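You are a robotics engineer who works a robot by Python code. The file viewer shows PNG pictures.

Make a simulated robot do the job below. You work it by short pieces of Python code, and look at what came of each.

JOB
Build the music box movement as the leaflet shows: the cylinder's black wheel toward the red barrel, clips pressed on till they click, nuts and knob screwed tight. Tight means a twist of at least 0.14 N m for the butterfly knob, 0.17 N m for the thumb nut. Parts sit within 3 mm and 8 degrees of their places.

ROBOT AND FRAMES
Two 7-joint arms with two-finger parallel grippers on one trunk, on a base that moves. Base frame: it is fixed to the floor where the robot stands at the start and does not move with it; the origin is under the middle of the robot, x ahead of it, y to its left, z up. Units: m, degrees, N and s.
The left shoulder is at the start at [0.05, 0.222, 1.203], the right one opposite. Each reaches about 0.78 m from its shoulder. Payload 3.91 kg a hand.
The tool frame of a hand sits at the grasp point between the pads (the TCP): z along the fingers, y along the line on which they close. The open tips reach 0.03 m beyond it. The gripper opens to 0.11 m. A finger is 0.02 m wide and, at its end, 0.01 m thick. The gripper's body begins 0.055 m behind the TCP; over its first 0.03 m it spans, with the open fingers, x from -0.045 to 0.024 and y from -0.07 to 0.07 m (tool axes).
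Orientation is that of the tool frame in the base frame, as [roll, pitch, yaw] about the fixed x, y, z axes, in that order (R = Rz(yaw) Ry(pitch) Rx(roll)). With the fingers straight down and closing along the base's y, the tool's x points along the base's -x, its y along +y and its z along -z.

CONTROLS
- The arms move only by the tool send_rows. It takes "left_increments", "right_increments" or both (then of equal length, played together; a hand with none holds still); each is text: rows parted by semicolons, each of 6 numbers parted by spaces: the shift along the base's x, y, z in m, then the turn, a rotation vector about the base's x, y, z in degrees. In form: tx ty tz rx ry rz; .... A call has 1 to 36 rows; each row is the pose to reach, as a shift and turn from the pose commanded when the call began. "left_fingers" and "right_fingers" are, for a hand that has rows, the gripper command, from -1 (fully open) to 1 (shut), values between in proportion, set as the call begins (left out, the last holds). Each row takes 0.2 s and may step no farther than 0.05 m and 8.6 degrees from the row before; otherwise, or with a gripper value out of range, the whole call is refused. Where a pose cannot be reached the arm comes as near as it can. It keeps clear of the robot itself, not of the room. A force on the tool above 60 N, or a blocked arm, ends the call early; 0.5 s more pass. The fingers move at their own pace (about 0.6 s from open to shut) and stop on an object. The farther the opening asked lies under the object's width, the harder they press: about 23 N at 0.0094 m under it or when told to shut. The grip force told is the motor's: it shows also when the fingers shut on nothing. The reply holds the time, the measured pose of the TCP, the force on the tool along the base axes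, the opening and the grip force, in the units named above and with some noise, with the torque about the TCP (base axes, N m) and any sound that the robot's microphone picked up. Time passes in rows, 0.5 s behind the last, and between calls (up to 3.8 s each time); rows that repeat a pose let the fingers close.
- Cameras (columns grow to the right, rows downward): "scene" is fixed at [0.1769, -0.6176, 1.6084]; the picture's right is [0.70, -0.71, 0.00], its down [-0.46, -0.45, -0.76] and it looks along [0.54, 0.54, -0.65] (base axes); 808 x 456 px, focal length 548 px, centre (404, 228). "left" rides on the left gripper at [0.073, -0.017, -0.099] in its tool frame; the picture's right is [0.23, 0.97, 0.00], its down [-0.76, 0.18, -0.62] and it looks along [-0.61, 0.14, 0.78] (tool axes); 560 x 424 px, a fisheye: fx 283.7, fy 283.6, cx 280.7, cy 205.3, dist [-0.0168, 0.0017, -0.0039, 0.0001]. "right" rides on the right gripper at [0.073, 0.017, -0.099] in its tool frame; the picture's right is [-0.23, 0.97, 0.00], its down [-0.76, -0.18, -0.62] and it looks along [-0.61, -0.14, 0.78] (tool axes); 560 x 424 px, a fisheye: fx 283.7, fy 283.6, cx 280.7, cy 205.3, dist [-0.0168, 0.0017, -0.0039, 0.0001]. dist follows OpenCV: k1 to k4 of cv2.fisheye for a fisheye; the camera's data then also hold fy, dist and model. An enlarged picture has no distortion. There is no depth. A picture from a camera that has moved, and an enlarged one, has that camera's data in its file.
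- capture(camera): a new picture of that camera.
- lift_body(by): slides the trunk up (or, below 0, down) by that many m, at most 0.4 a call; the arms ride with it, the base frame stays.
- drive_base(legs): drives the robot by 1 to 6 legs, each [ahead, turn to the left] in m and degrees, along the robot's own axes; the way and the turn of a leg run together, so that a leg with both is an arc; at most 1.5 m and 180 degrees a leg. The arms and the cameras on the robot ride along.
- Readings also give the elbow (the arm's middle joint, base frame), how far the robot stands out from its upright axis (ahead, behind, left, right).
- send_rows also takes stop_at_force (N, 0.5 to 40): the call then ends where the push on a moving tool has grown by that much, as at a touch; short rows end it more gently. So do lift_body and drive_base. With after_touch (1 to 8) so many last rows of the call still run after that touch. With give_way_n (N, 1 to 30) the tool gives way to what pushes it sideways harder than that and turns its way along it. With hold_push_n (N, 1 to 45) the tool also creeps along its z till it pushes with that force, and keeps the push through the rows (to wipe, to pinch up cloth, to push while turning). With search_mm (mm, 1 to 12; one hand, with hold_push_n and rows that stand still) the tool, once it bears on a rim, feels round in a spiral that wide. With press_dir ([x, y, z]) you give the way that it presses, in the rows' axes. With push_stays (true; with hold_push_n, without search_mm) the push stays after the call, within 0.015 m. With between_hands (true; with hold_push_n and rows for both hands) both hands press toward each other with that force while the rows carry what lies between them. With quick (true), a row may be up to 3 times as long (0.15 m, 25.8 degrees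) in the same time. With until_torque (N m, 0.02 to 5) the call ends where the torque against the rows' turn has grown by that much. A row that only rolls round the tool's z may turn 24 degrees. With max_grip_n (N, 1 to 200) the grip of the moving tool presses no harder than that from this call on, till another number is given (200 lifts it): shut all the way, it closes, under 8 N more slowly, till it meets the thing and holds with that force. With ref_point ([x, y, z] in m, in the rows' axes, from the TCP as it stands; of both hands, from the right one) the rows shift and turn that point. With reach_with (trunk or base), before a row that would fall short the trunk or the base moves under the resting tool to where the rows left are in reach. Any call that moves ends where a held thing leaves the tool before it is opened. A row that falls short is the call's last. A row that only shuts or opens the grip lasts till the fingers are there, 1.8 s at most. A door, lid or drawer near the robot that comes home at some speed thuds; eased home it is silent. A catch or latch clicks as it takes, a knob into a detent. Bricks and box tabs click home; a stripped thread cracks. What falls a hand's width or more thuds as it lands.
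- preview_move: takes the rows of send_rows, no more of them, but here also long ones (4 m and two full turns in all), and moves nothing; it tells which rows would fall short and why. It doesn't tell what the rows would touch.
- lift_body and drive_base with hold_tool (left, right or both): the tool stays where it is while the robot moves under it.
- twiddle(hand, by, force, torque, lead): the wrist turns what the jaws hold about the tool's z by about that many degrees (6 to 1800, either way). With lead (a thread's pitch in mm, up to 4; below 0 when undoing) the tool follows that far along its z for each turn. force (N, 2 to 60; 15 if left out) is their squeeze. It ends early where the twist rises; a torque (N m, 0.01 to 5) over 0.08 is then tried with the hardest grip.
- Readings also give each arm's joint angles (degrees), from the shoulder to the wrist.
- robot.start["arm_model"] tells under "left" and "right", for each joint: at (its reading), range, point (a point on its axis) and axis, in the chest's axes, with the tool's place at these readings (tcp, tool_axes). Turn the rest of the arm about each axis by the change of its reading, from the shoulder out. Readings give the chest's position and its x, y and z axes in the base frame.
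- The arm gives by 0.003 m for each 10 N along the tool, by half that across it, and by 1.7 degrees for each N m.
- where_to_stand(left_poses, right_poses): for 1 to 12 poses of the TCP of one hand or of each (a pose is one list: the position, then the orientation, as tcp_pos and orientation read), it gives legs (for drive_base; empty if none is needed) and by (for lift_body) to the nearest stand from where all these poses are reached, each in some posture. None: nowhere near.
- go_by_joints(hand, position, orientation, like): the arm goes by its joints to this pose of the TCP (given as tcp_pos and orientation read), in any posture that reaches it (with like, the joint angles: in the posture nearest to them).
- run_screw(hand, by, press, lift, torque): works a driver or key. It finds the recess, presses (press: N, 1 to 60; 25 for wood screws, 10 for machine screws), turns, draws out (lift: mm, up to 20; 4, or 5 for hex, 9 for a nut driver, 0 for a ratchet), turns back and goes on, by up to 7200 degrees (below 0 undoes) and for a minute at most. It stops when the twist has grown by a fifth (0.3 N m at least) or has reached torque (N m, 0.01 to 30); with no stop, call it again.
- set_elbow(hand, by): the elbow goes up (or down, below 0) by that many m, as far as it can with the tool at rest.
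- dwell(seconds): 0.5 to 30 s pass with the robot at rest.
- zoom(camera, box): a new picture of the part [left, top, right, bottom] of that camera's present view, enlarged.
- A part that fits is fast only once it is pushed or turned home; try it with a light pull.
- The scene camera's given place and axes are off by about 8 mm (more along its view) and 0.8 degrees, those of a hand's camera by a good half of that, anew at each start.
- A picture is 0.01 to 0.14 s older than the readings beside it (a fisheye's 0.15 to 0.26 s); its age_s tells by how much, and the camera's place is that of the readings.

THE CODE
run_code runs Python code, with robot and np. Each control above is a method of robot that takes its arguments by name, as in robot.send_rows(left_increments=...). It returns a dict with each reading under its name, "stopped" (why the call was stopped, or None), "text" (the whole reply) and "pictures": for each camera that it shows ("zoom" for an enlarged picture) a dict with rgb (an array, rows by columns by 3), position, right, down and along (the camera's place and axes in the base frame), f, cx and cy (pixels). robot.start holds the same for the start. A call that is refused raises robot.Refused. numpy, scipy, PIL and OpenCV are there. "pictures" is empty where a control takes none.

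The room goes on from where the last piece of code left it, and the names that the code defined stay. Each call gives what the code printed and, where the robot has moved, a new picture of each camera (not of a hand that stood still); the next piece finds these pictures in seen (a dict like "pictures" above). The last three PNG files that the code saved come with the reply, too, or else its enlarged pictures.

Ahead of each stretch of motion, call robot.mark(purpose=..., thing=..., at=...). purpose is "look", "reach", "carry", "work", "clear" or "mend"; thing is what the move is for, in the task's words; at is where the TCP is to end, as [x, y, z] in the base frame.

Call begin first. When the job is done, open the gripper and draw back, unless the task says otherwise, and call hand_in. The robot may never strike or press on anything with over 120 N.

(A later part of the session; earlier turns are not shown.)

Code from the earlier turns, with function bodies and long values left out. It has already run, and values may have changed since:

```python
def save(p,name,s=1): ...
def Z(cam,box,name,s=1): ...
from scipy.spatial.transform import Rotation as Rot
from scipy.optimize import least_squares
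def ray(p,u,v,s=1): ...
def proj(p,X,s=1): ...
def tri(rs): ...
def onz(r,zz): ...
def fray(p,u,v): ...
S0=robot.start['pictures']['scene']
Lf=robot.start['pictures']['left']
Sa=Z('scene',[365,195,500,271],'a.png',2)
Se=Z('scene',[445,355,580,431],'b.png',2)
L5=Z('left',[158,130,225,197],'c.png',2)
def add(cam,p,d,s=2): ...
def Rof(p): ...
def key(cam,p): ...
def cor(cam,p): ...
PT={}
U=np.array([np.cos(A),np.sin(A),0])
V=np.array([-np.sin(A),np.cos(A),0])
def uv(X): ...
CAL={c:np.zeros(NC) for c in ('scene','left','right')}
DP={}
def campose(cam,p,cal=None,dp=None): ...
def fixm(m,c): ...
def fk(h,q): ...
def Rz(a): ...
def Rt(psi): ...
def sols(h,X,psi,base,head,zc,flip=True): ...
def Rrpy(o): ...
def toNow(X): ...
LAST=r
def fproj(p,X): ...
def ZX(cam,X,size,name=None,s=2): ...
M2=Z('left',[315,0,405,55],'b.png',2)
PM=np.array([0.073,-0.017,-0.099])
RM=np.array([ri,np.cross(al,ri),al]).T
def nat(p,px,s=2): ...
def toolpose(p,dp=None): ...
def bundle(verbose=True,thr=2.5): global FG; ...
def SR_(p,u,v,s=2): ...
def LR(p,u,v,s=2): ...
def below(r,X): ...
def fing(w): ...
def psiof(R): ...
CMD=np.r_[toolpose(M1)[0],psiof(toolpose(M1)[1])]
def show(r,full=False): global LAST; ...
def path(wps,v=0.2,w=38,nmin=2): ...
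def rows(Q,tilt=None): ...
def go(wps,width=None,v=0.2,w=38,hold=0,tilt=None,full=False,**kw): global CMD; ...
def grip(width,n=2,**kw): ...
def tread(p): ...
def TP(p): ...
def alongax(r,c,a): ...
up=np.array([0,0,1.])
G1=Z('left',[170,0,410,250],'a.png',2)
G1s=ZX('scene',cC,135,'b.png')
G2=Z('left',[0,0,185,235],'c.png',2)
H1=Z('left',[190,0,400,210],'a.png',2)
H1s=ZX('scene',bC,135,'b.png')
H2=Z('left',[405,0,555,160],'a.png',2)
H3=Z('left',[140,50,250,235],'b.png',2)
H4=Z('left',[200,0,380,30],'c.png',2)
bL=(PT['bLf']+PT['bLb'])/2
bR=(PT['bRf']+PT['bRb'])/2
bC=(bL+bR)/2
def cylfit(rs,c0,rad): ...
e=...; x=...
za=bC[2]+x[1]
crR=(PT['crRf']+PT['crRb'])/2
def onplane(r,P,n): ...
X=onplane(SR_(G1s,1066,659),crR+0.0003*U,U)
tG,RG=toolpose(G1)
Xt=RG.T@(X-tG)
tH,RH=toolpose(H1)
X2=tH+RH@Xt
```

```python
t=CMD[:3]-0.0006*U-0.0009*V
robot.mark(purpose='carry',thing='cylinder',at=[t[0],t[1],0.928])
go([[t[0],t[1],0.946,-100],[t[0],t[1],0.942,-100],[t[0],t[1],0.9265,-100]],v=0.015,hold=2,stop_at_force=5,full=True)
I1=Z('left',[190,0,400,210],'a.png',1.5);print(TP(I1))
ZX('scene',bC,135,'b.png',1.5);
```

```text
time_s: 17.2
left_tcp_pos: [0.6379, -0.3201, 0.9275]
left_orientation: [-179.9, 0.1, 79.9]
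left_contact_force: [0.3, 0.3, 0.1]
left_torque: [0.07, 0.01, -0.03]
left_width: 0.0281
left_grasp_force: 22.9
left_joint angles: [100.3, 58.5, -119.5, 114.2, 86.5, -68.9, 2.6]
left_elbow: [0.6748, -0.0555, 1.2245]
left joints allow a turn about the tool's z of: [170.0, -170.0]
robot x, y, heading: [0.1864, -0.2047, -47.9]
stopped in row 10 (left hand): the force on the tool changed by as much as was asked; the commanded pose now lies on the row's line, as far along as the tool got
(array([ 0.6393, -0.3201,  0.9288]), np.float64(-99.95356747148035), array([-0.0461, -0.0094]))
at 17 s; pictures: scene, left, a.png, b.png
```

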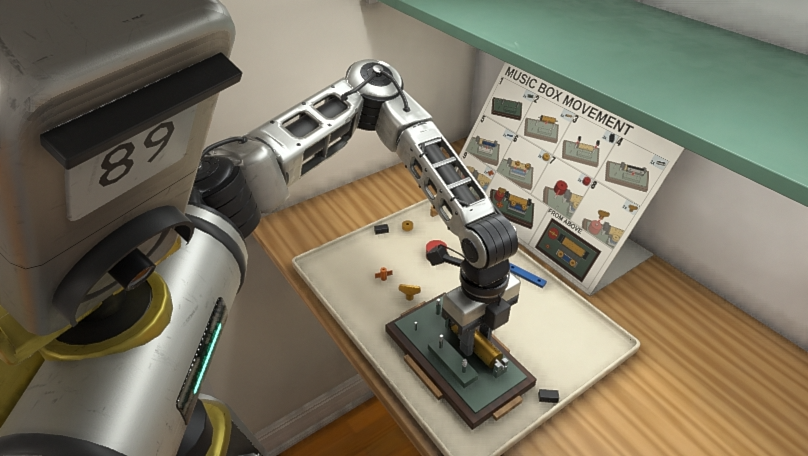

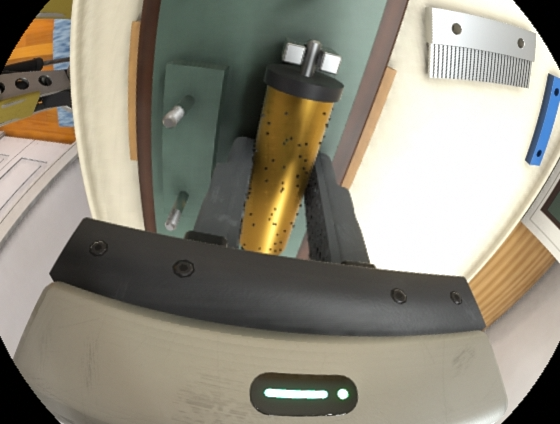

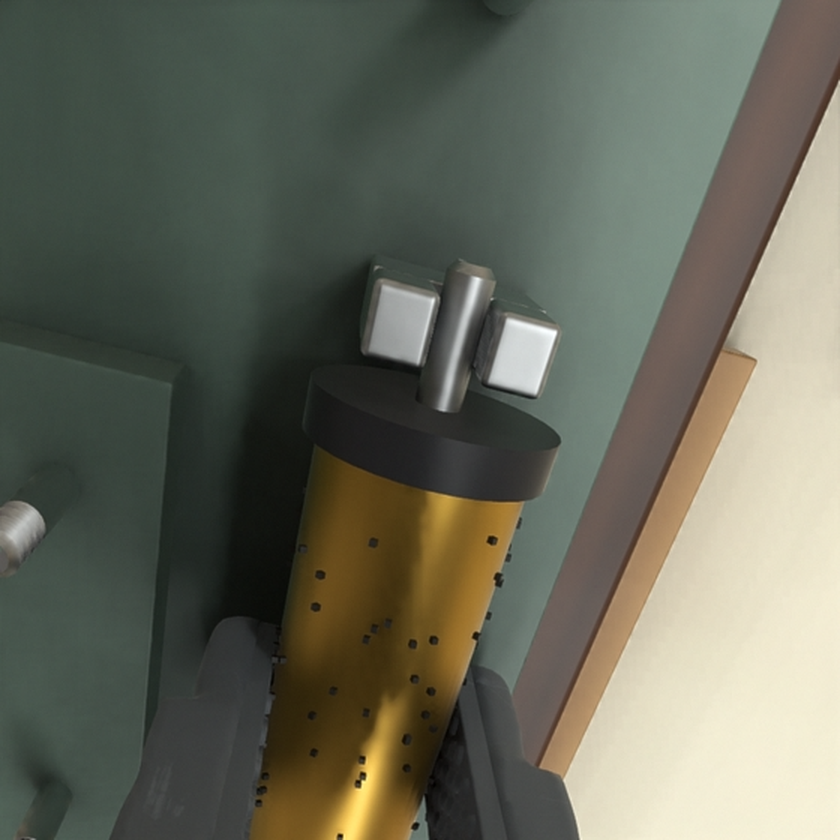

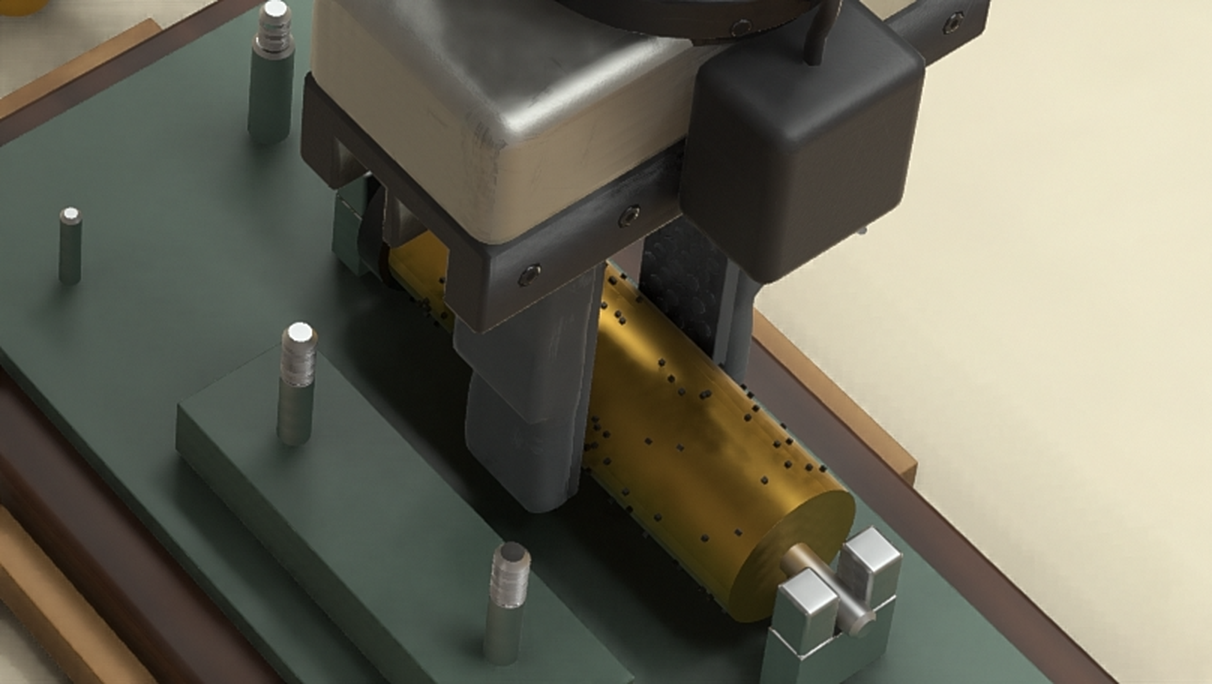

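```python
CMD=np.array([t[0],t[1],0.928,-100.])
A=np.radians(-9.92);U=np.array([np.cos(A),np.sin(A),0]);V=np.array([-np.sin(A),np.cos(A),0])
def go(wps,width=None,v=0.2,w=38,hold=0,tilt=None,full=False,**kw):
    global CMD
    Q=path(wps,v,w);Q=np.vstack([Q]+[Q[-1]]*hold)
    if width is not None: kw['left_fingers']=fing(width)
    r=robot.send_rows(left_increments=rows(Q,tilt),**kw);show(r,full)
    if r['stopped']:
        QQ=np.vstack([CMD,Q]);s=np.linspace(0,len(Q),50*len(Q));D=np.array([np.interp(s,np.arange(len(QQ)),QQ[:,j]) for j in range(4)]).T
        m=(np.array(r['left_tcp_pos'])+toolpose(r['pictures']['left'])[0])/2 if 'left' in r['pictures'] else np.array(r['left_tcp_pos'])
        CMD=D[np.argmin(np.linalg.norm(D[:,:3]-m,axis=1))]
    else: CMD=Q[-1].copy()
    return r
ZT=0.8668
def vz(r,zs=(0.8668,0.872,0.877)): return [round(onz(r,zz)@V,4) for zz in zs]
print('right rim: M2 inner',vz(LR(M2,62,965)),'outer',vz(LR(M2,37,990)))
print('Se inner',vz(SR_(Se,1400,541)),'outer',vz(SR_(Se,1400,632)))
print('left rim: G2 outer',vz(LR(G2,560,250)),'inner',vz(LR(G2,560,301)))
print('Sa outer',vz(SR_(Sa,300,235)),'inner',vz(SR_(Sa,300,280)))
print('L5 inner',vz(LR(L5,1070,260)),'outer',vz(LR(L5,1100,272)))
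for n in ('c1a','c1b','c1c','c1d','c2a','c2b','c2c','c2d','plateBR'): print(n,uv(PT[n]))
print('plinth',uv(tri([SR_(Se,1099,292),LR(M2,296,790)])[0]))
Ta=Z('scene',[570,315,660,385],'a.png',1.5);Tb=Z('scene',[280,215,400,285],'b.png',1.5)
```

```text
right rim: M2 inner [np.float64(-0.3458), np.float64(-0.3461), np.float64(-0.3465)] outer [np.float64(-0.3514), np.float64(-0.3517), np.float64(-0.352)]
Se inner [np.float64(-0.3433), np.float64(-0.345), np.float64(-0.3467)] outer [np.float64(-0.3521), np.float64(-0.3538), np.float64(-0.3554)]
left rim: G2 outer [np.float64(0.1694), np.float64(0.1682), np.float64(0.167)] inner [np.float64(0.1641), np.float64(0.1631), np.float64(0.1621)]
Sa outer [np.float64(0.1792), np.float64(0.1737), np.float64(0.1685)] inner [np.float64(0.1686), np.float64(0.1633), np.float64(0.1581)]
L5 inner [np.float64(0.1607), np.float64(0.1609), np.float64(0.1611)] outer [np.float64(0.1652), np.float64(0.1653), np.float64(0.1654)]
c1a [0.7268 0.1545 0.8792]
c1b [0.7526 0.1447 0.8791]
c1c [0.7477 0.1319 0.8792]
c1d [0.7219 0.1417 0.8793]
c2a [ 0.7198 -0.3144  0.8792]
c2b [ 0.7417 -0.3326  0.8792]
c2c [ 0.7325 -0.343   0.8793]
c2d [ 0.7109 -0.3248  0.8793]
plateBR [ 0.7142 -0.2922  0.889 ]
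plinth [ 0.7274 -0.3011  0.8822]
at 17 s; pictures: a.png, b.png
```

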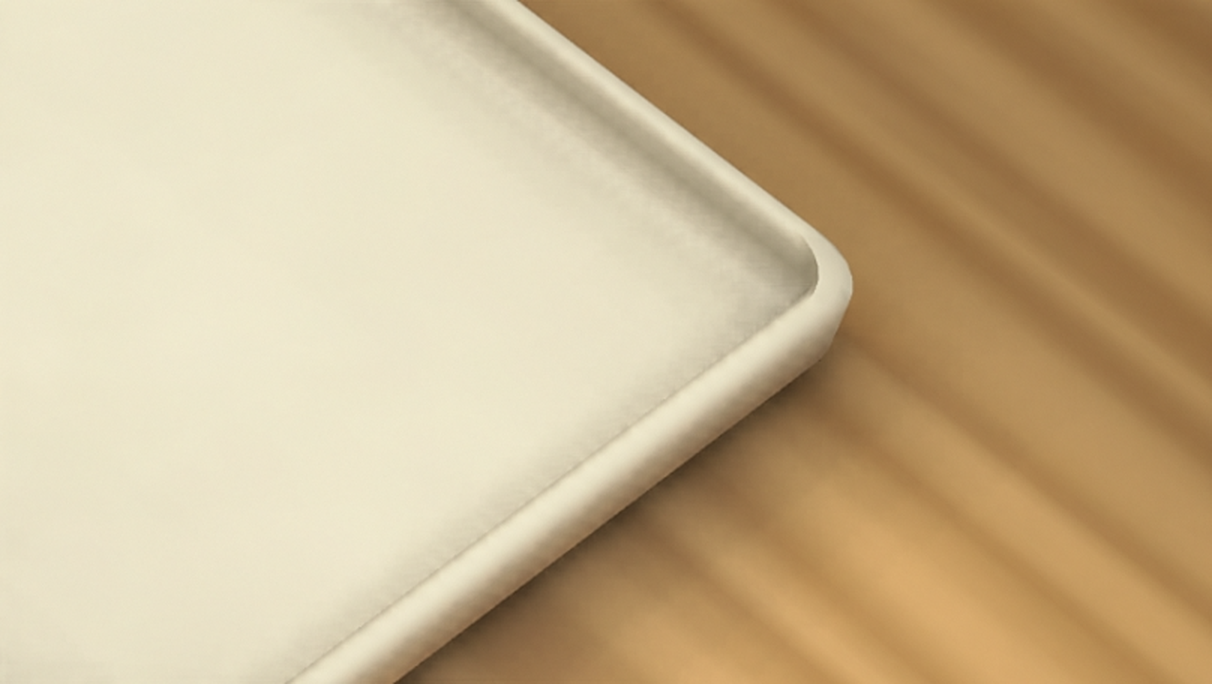

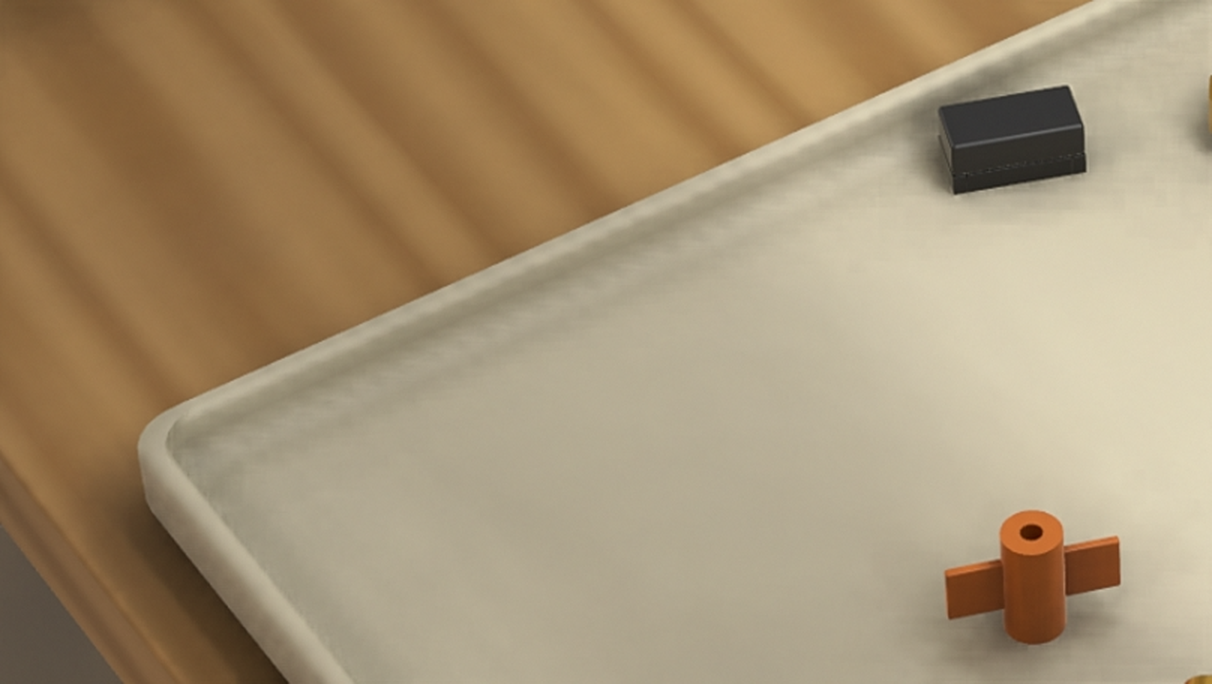

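```python
cS=cor('scene',S0);print('wall',uv(onz(ray(cS,470,137),0.862)),uv(onz(ray(cS,330,191),0.862)),uv(onz(fray(cor('left',Lf),344,87),0.862)))
def dirv(a): return np.array([np.cos(np.radians(a)),np.sin(np.radians(a)),0])
def ang(d): return np.degrees(np.arctan2(d[1],d[0]))
c1=sum(PT['c1'+k] for k in 'abcd')/4;a1=ang(PT['c1b']+PT['c1c']-PT['c1a']-PT['c1d']);print(c1,a1)
g=c1-0.0032*dirv(a1+90)+0.0005*dirv(a1)
robot.mark(purpose='clear',thing='cylinder',at=[CMD[0],CMD[1],0.97])
grip(0.035,2)
robot.mark(purpose='reach',thing='clip',at=[g[0],g[1],0.915])
x0,y0=CMD[:2]
go([[x0,y0,0.95,-100],[x0,y0,0.995,-100],[g[0],g[1],0.975,a1-90],[g[0],g[1],0.93,a1-90],[g[0],g[1],0.915,a1-90]],v=0.18,hold=1,full=True)
J1=Z('left',[205,80,365,240],'a.png',2);print(TP(J1),CMD)
ZX('scene',bC,135,'b.png',1.5);
```

```text
wall [1.1373 0.3289 0.862 ] [0.7236 0.3345 0.862 ] [0.5293 0.3399 0.862 ]
[0.7509 0.014  0.8792] -30.800701283035167
t 18.0 tcp [0.6379, -0.3201, 0.9275] [-179.9, 0.0, 79.9] F [0.4, -0.5, 0.5] w 0.0348 g 0.0 stop None ["left joints allow a turn about the tool's z of: [170.0, -170.0]"]
time_s: 21.5
left_tcp_pos: [0.7514, 0.0107, 0.9144]
left_orientation: [-179.9, 0.3, 59.0]
left_contact_force: [0.0, 0.2, -0.3]
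left_torque: [0.02, -0.01, -0.02]
left_width: 0.0348
left_grasp_force: 0.0
left_joint angles: [109.3, 116.4, -118.8, 103.6, 79.2, -81.1, -83.1]
left_elbow: [0.5139, 0.1701, 1.1528]
left joints allow a turn about the tool's z of: [90.0, -260.0]
robot x, y, heading: [0.1864, -0.2047, -47.9]
(array([0.75  , 0.0105, 0.9158]), np.float64(-120.93919318614927), array([-0.1159, -0.1594])) [   0.7497    0.011     0.915  -120.8007]
at 22 s; pictures: scene, left, a.png, b.png
```

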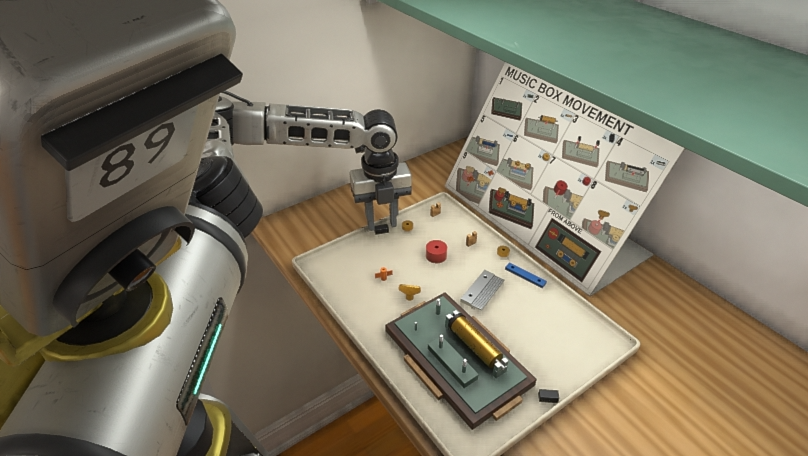

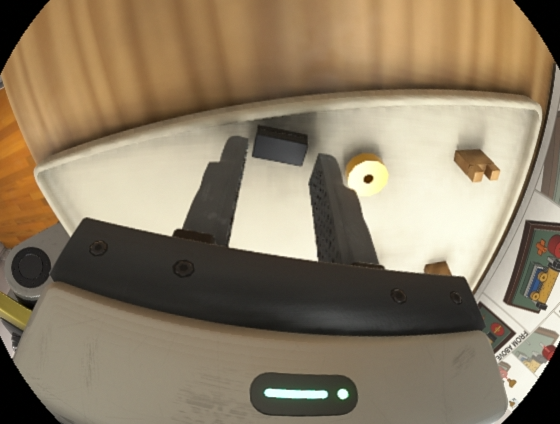

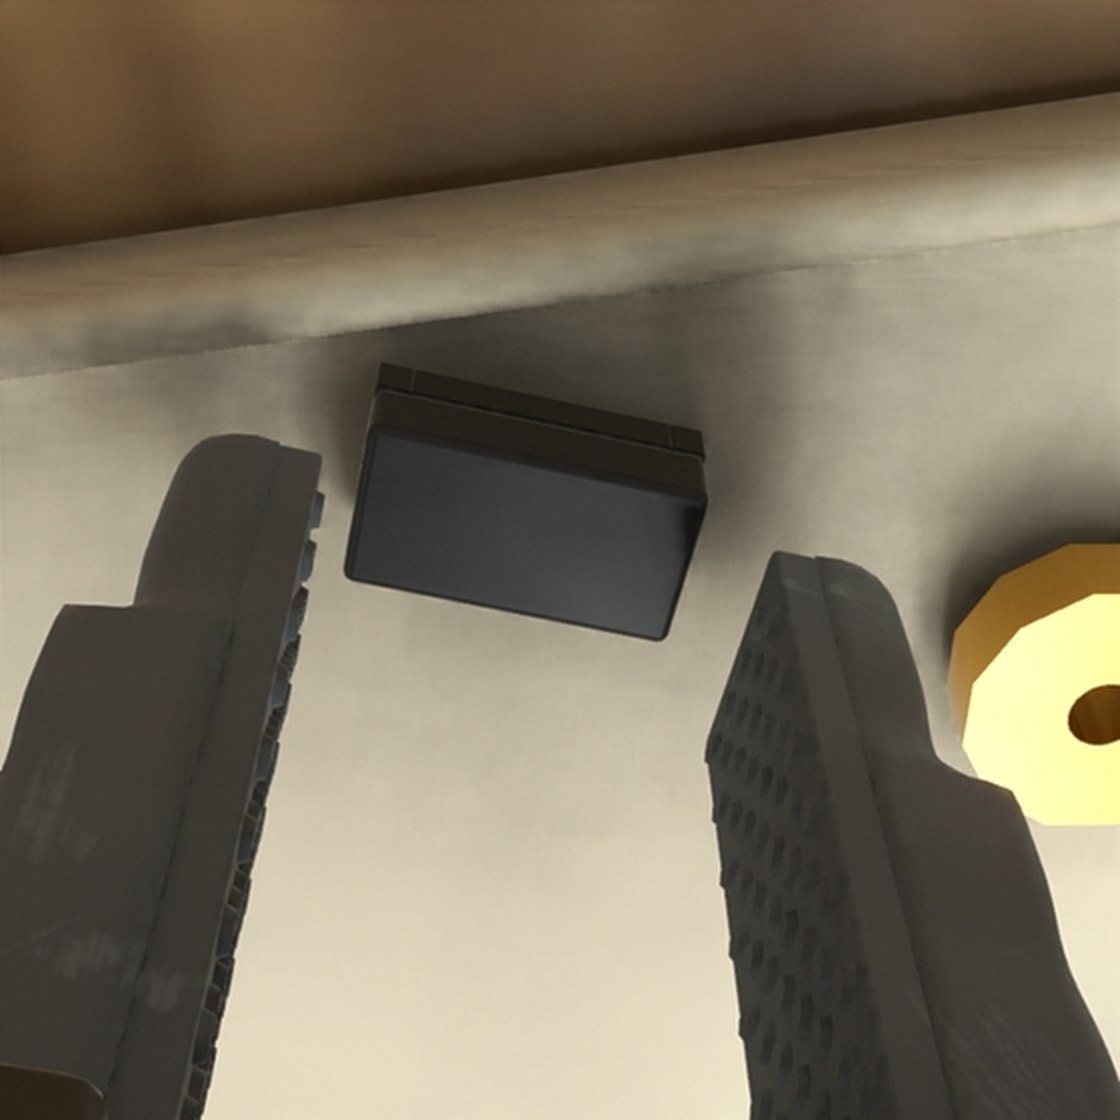

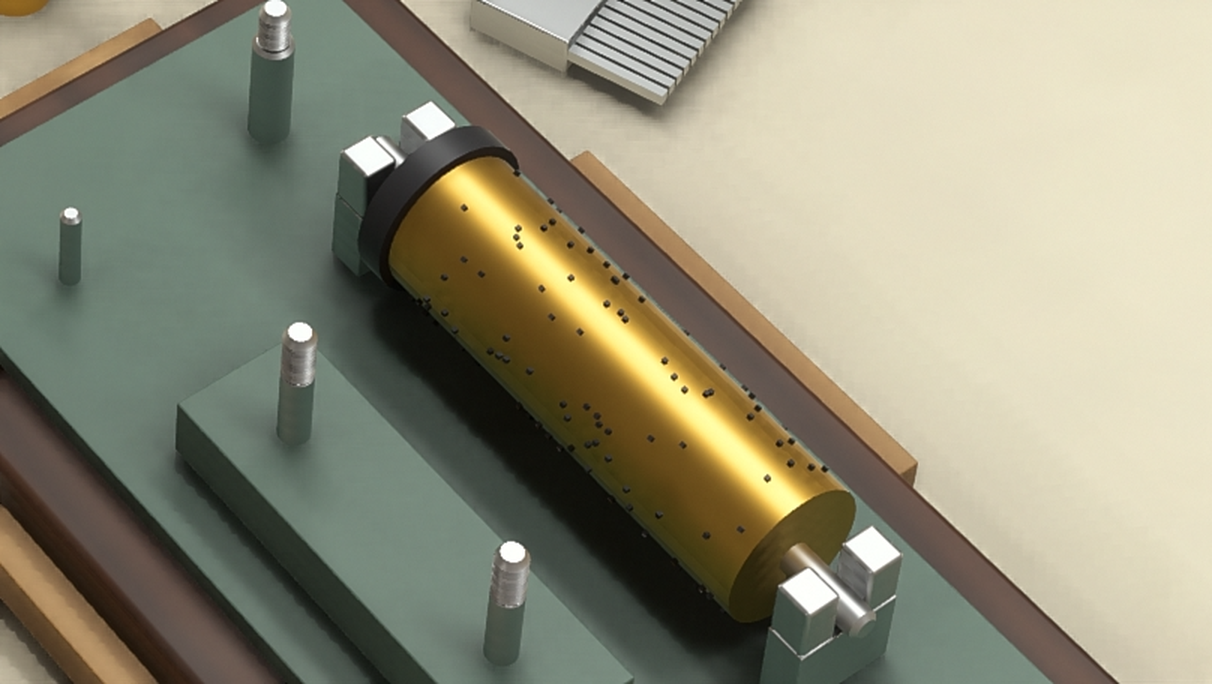

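```python
def intool(p,X):
    t,R=toolpose(p);return R.T@(X-t)
cs=[onz(LR(J1,*px),0.8790) for px in ((371,426),(709,497),(665,643),(343,578))]
for c in cs: print(intool(J1,c))
cc=np.mean(cs,0);print(cc,intool(J1,cc),'rim foot',onz(LR(J1,200,350),ZT)@V)
e=cc-toolpose(J1)[0]-0.0032*dirv(a1+90)+0.0004*dirv(a1);print(e)
if np.linalg.norm(e[:2])<0.002:
    tg=[CMD[0]+e[0]*0.7,CMD[1]+e[1]*0.7,0.8998,CMD[3]]
    robot.mark(purpose='reach',thing='clip',at=tg[:3])
    r=go([tg],v=0.025,stop_at_force=5)
    if not r['stopped']: grip(0.0,2)
    J2=Z('left',[205,80,365,240],'a.png',2);print(TP(J2),CMD)
```

```text
[ 0.0096 -0.0147  0.0368]
[0.0098 0.0134 0.0368]
[-0.0043  0.0136  0.0369]
[-0.0044 -0.0147  0.0369]
[0.7508 0.013  0.879 ] [ 0.0027 -0.0006  0.0368] rim foot 0.15722035077081933
[-0.0005 -0.0004 -0.0368]
t 22.9 tcp [0.7501, 0.0115, 0.8998] [-180.0, 0.3, 59.0] F [-0.7, -0.4, 1.0] w 0.0348 g 0.0 stop None ["left joints allow a turn about the tool's z of: [90.0, -270.0]"]
t 23.7 tcp [0.7501, 0.0115, 0.8997] [-180.0, 0.3, 59.0] F [0.5, 0.0, -0.7] w 0.0275 g 22.7 stop None ["left joints allow a turn about the tool's z of: [90.0, -270.0]"]
(array([0.7495, 0.0121, 0.8998]), np.float64(-120.9471144762271), array([-0.1889, -0.1523])) [   0.7493    0.0107    0.8998 -120.8007]
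at 24 s; pictures: scene, left, a.png
```

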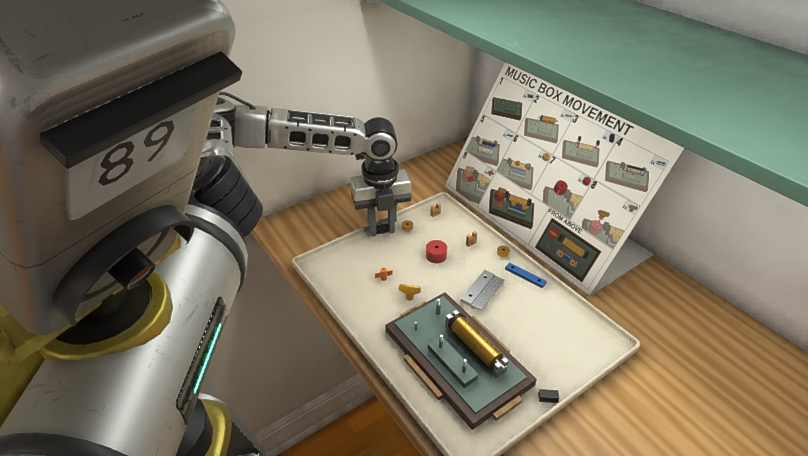

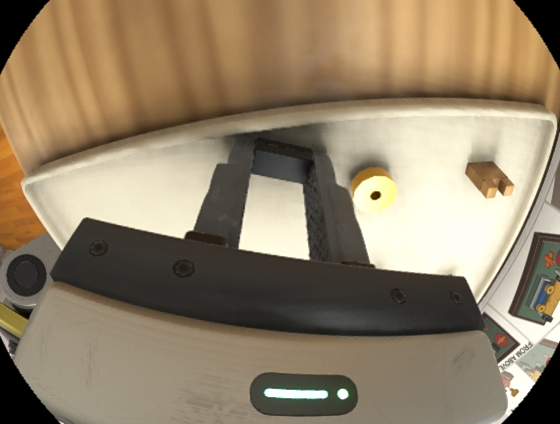

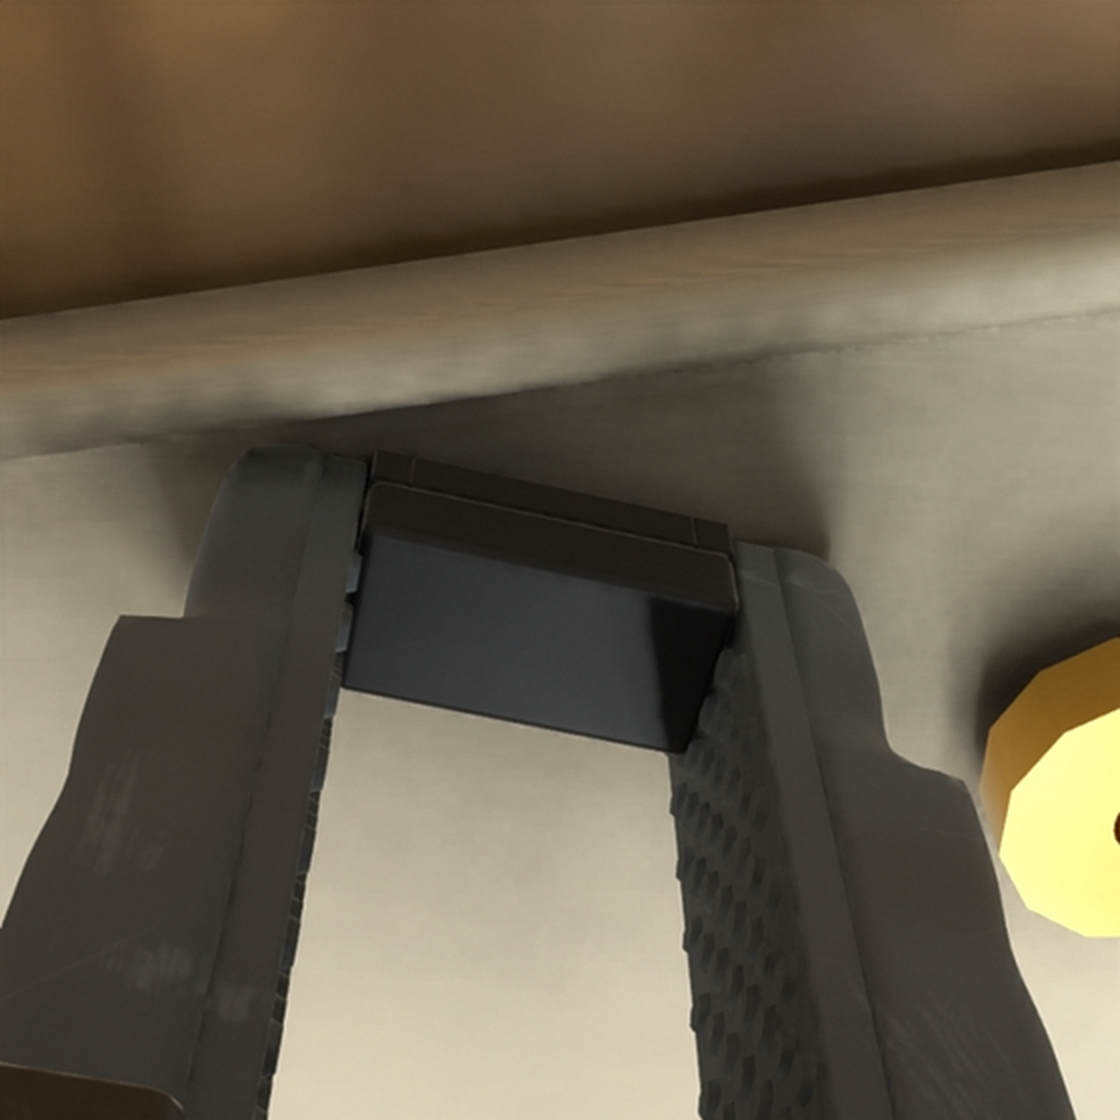

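```python
def TR(p,u,v,s=2):
    m=nat(p,(u,v),s);d=RM@Rot.from_rotvec(CAL['left'][3:6]).as_matrix()@np.r_[m,1]
    return PM+RM@CAL['left'][:3],d/np.linalg.norm(d)
print([onz(TR(J1,*px),0.049) for px in ((381,363),(703,432),(415,370),(670,425))])
b=[onz(TR(J2,*px),0.033) for px in ((374,450),(727,524))];print(b)
print([onz(TR(J2,*px),0.0207) for px in ((342,687),(686,754))])
offx=(b[0][0]+b[1][0])/2-0.007;offy=(b[0][1]+b[1][1])/2;print(offx,offy)
psi=-99.9
t=bR-Rt(psi)@np.array([offx,offy,0]);zt=bR[2]+0.033+0.004
robot.mark(purpose='carry',thing='clip',at=[t[0],t[1],zt])
x0,y0,_,p0=CMD
go([[x0,y0,0.925,p0],[x0,y0,0.98,p0],[t[0],t[1],1.0,psi],[t[0],t[1],0.97,psi],[t[0],t[1],zt,psi]],v=0.18,hold=2,full=True)
K1=Z('left',[205,80,365,240],'a.png',2);print(TP(K1),CMD)
K1s=ZX('scene',bR,90,'b.png');
K2=Z('left',[130,0,400,260],'c.png',2)
```

```text
[array([ 0.0099, -0.0148,  0.049 ]), array([0.0101, 0.0137, 0.049 ]), array([ 0.01  , -0.0119,  0.049 ]), array([0.0101, 0.0107, 0.049 ])]
[array([ 0.0094, -0.0142,  0.033 ]), array([0.0096, 0.0146, 0.033 ])]
[array([-0.0048, -0.0133,  0.0207]), array([-0.0048,  0.0145,  0.0207])]
0.0025073421092642037 0.00023075545592294005
time_s: 27.5
left_tcp_pos: [0.6298, -0.3808, 0.9525]
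left_orientation: [-179.7, 0.1, 79.9]
left_contact_force: [-0.7, 0.9, -0.4]
left_mean force: [0.07, -0.02, -0.41]
left_torque: [-0.01, 0.02, -0.02]
left_width: 0.0275
left_grasp_force: 23.1
left_joint angles: [101.7, 47.5, -116.1, 106.6, 93.1, -70.9, 4.4]
left_elbow: [0.6791, -0.1098, 1.2344]
left joints allow a turn about the tool's z of: [170.0, -170.0]
robot x, y, heading: [0.1864, -0.2047, -47.9]
(array([ 0.6287, -0.3789,  0.9547]), np.float64(-100.13518011391699), array([-0.3229, -0.1083])) [  0.6283  -0.3798   0.9539 -99.9   ]
at 28 s; pictures: scene, left, a.png, b.png, c.png
```

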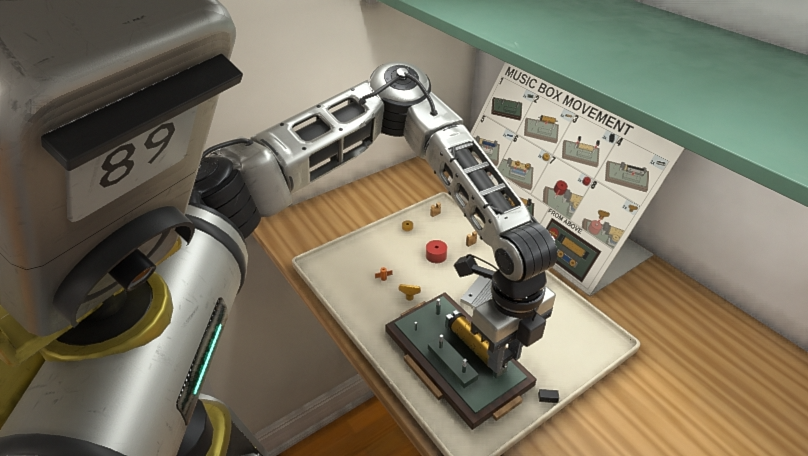

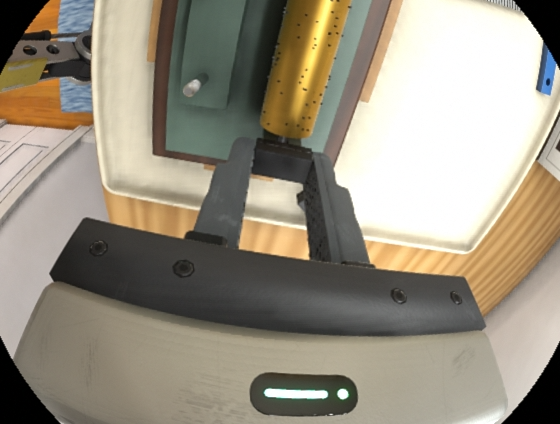

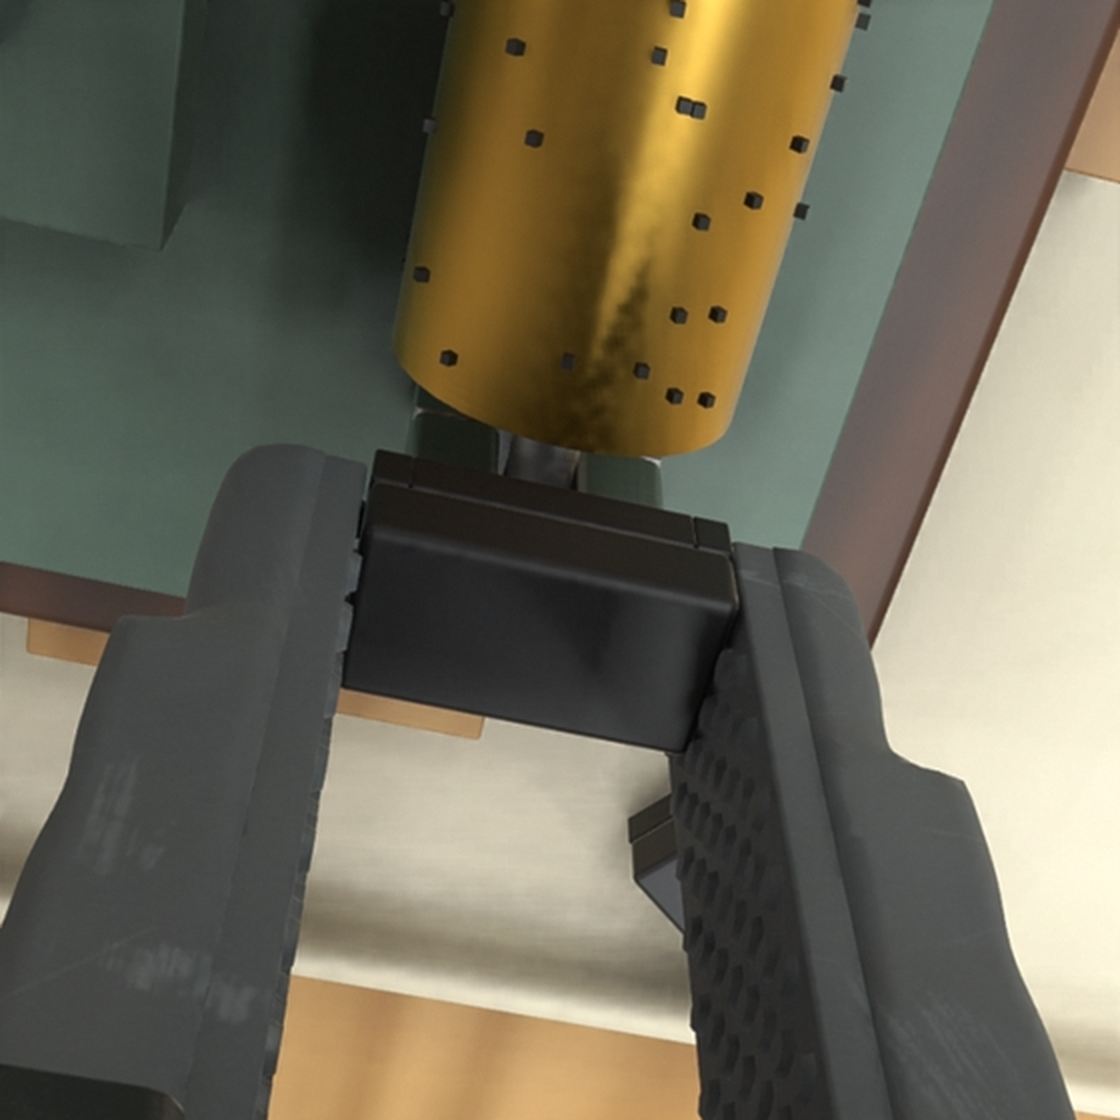

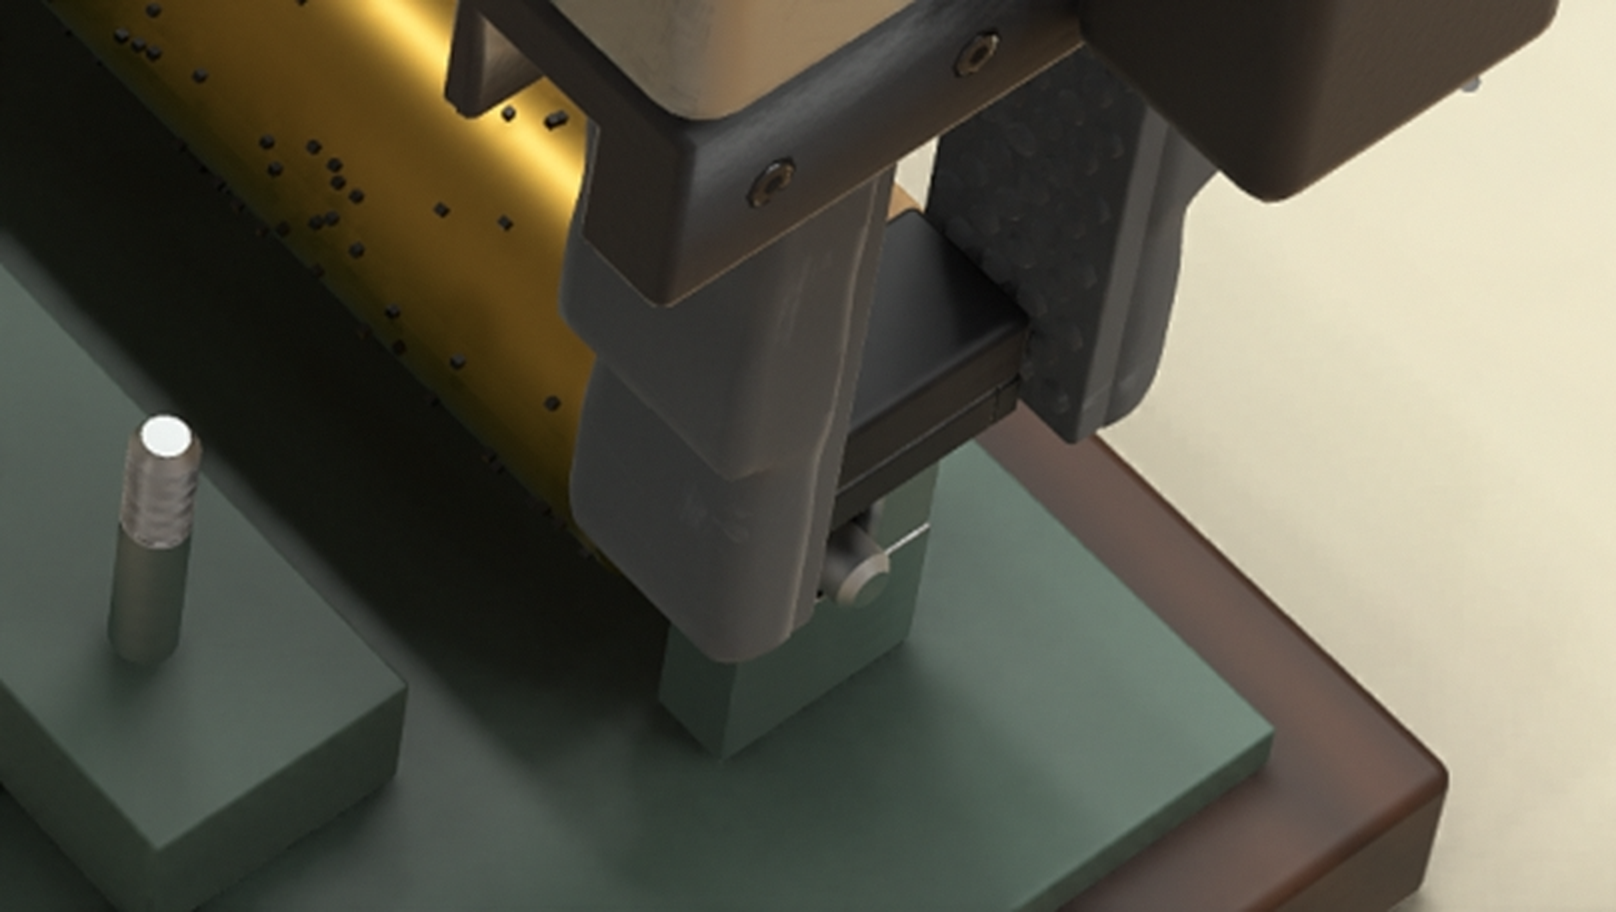

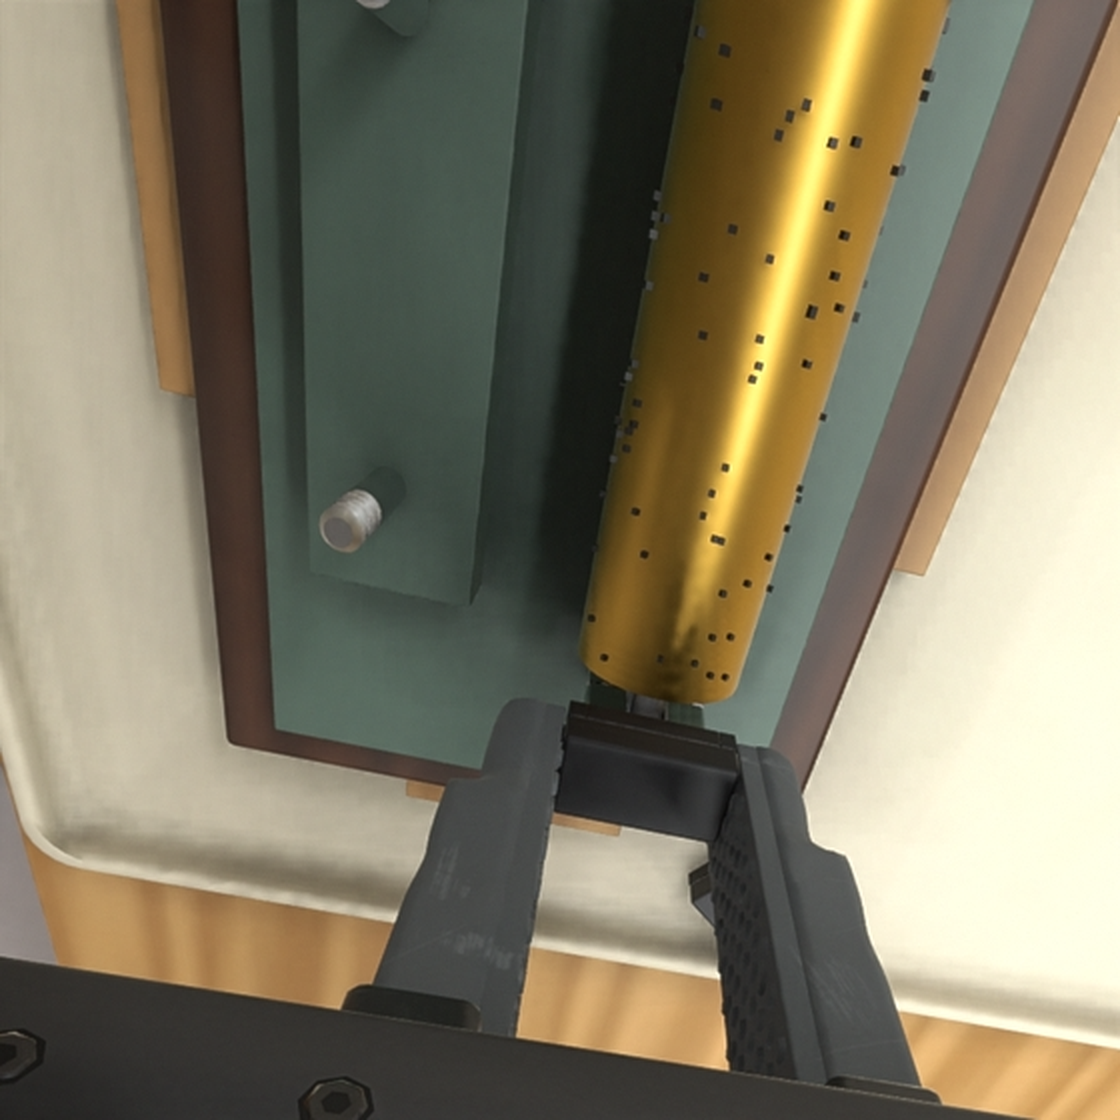

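```python
def pnp(items,lines=(),store=False):
    p0=items[0][0];k=key('left',p0);tr=np.array(LAST['left_tcp_pos'])
    def f(dp):
        o,R=campose('left',p0,None,dp);out=[]
        for p,n,px in items:
            q=((PT[n] if isinstance(n,str) else n)-o)@R;out+=list((q[:2]/q[2]-nat(p,px))*q[2]/0.00012)
        for p,a,b,px in lines:
            d=R@np.r_[nat(p,px),1];n=np.cross(d,PT[b]-PT[a]);out.append((o-PT[a])@n/np.linalg.norm(n)/0.00012)
        return np.r_[out,dp/np.array([.0007]*3+[np.radians(.1)]*3),(toolpose(p0,dp)[0]-tr)/0.0007]
    s=least_squares(f,np.zeros(6),x_scale=0.001);DP[k]=s.x
    print('pnp res mm',np.round(s.fun[:-9]*0.12,2),'dp',np.round(s.x*1000,2));print('tool',TP(p0),'-CMD',np.round((toolpose(p0)[0]-CMD[:3])*1000,2))
    if store:
        for p,n,px in items:
            if isinstance(n,str): add('left',p,{n:px})
        tread(p0)
pnp([(K2,'studR',(338,531)),(K2,'plateFR',(275,729)),(K1,'benchBR',(161,249)),(K2,'benchFR',(310,571))],[(K2,'plateBL','plateBR',(1031,0)),(K1,'plateBL','plateBR',(803,548)),(K2,'plateFL','plateFR',(238,0))],True)
tK,RK=toolpose(K1)
print('clip bottom centre - bearing',uv(tK+RK@[offx,offy,0.033]-bR))
X,e=tri([LR(K1,686,754),SR_(K1s,1030,320)]);print('top corner',uv(X-bR),e)
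print('shoulders',[uv(onz(LR(K1,*px),bR[2]-0.0119)-bR) for px in ((414,408),(661,459))])
print('scene check',proj(cor('scene',K1s),PT['studR'],2),proj(cor('scene',K1s),tK+RK@[offx-0.007,offy+0.0143,0.033],2))
print(uv(onz(SR_(K1s,1015,410),tK[2]-0.033)-bR))
```

```text
pnp res mm [ 0.03  0.    0.11 -0.06 -0.03  0.05  0.02  0.05  0.21 -0.25 -0.13] dp [ 0.18 -1.86 -1.25  1.56 -0.02 -1.95]
tool (array([ 0.6288, -0.3806,  0.9534]), np.float64(-100.24638934854771), array([-0.3217, -0.0184])) -CMD [ 0.45 -0.81 -0.54]
clip bottom centre - bearing [ 0.0004 -0.0008  0.0035]
top corner [ 0.0144 -0.0071  0.0173] [0.0, 0.0]
shoulders [array([-0.0112,  0.0036, -0.0119]), array([ 0.0108,  0.0038, -0.0119])]
scene check [163.5617 436.7532] [1017.1454  426.4967]
[ 0.0157 -0.0066  0.0035]
at 28 s; pictures: none, as the robot has not moved
```

```python
t=CMD[:3]-0.0003*U+0.0001*V
robot.mark(purpose='work',thing='clip',at=[t[0],t[1],0.943])
r=go([[t[0],t[1],t[2]-0.002,-99.65],[t[0],t[1],t[2]-0.004,-99.65],[t[0],t[1],t[2]-0.013,-99.65]],v=0.012,hold=1,stop_at_force=6,full=True)
K3=Z('left',[205,80,365,240],'a.png',1.5);print(TP(K3),CMD)
K3s=ZX('scene',bR,90,'b.png',1.5);
```

```text
time_s: 29.7
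left_tcp_pos: [0.6271, -0.38, 0.9447]
left_orientation: [-179.8, 0.2, 80.4]
left_contact_force: [-0.3, 0.7, 1.7]
left_torque: [-0.04, -0.09, -0.01]
left_width: 0.0275
left_grasp_force: 23.7
left_joint angles: [100.4, 47.2, -116.3, 106.4, 91.9, -70.1, 5.3]
left_elbow: [0.6796, -0.1153, 1.2309]
left joints allow a turn about the tool's z of: [170.0, -160.0]
robot x, y, heading: [0.1864, -0.2047, -47.9]
heard: snap
stopped in row 8 (left hand): the force on the tool changed by as much as was asked; the commanded pose now lies on the row's line, as far along as the tool got
(array([ 0.6269, -0.38  ,  0.9446]), np.float64(-99.58452886235233), array([-0.1324, -0.0803])) [  0.628   -0.3797   0.9447 -99.65  ]
at 30 s; pictures: scene, left, a.png, b.png
```

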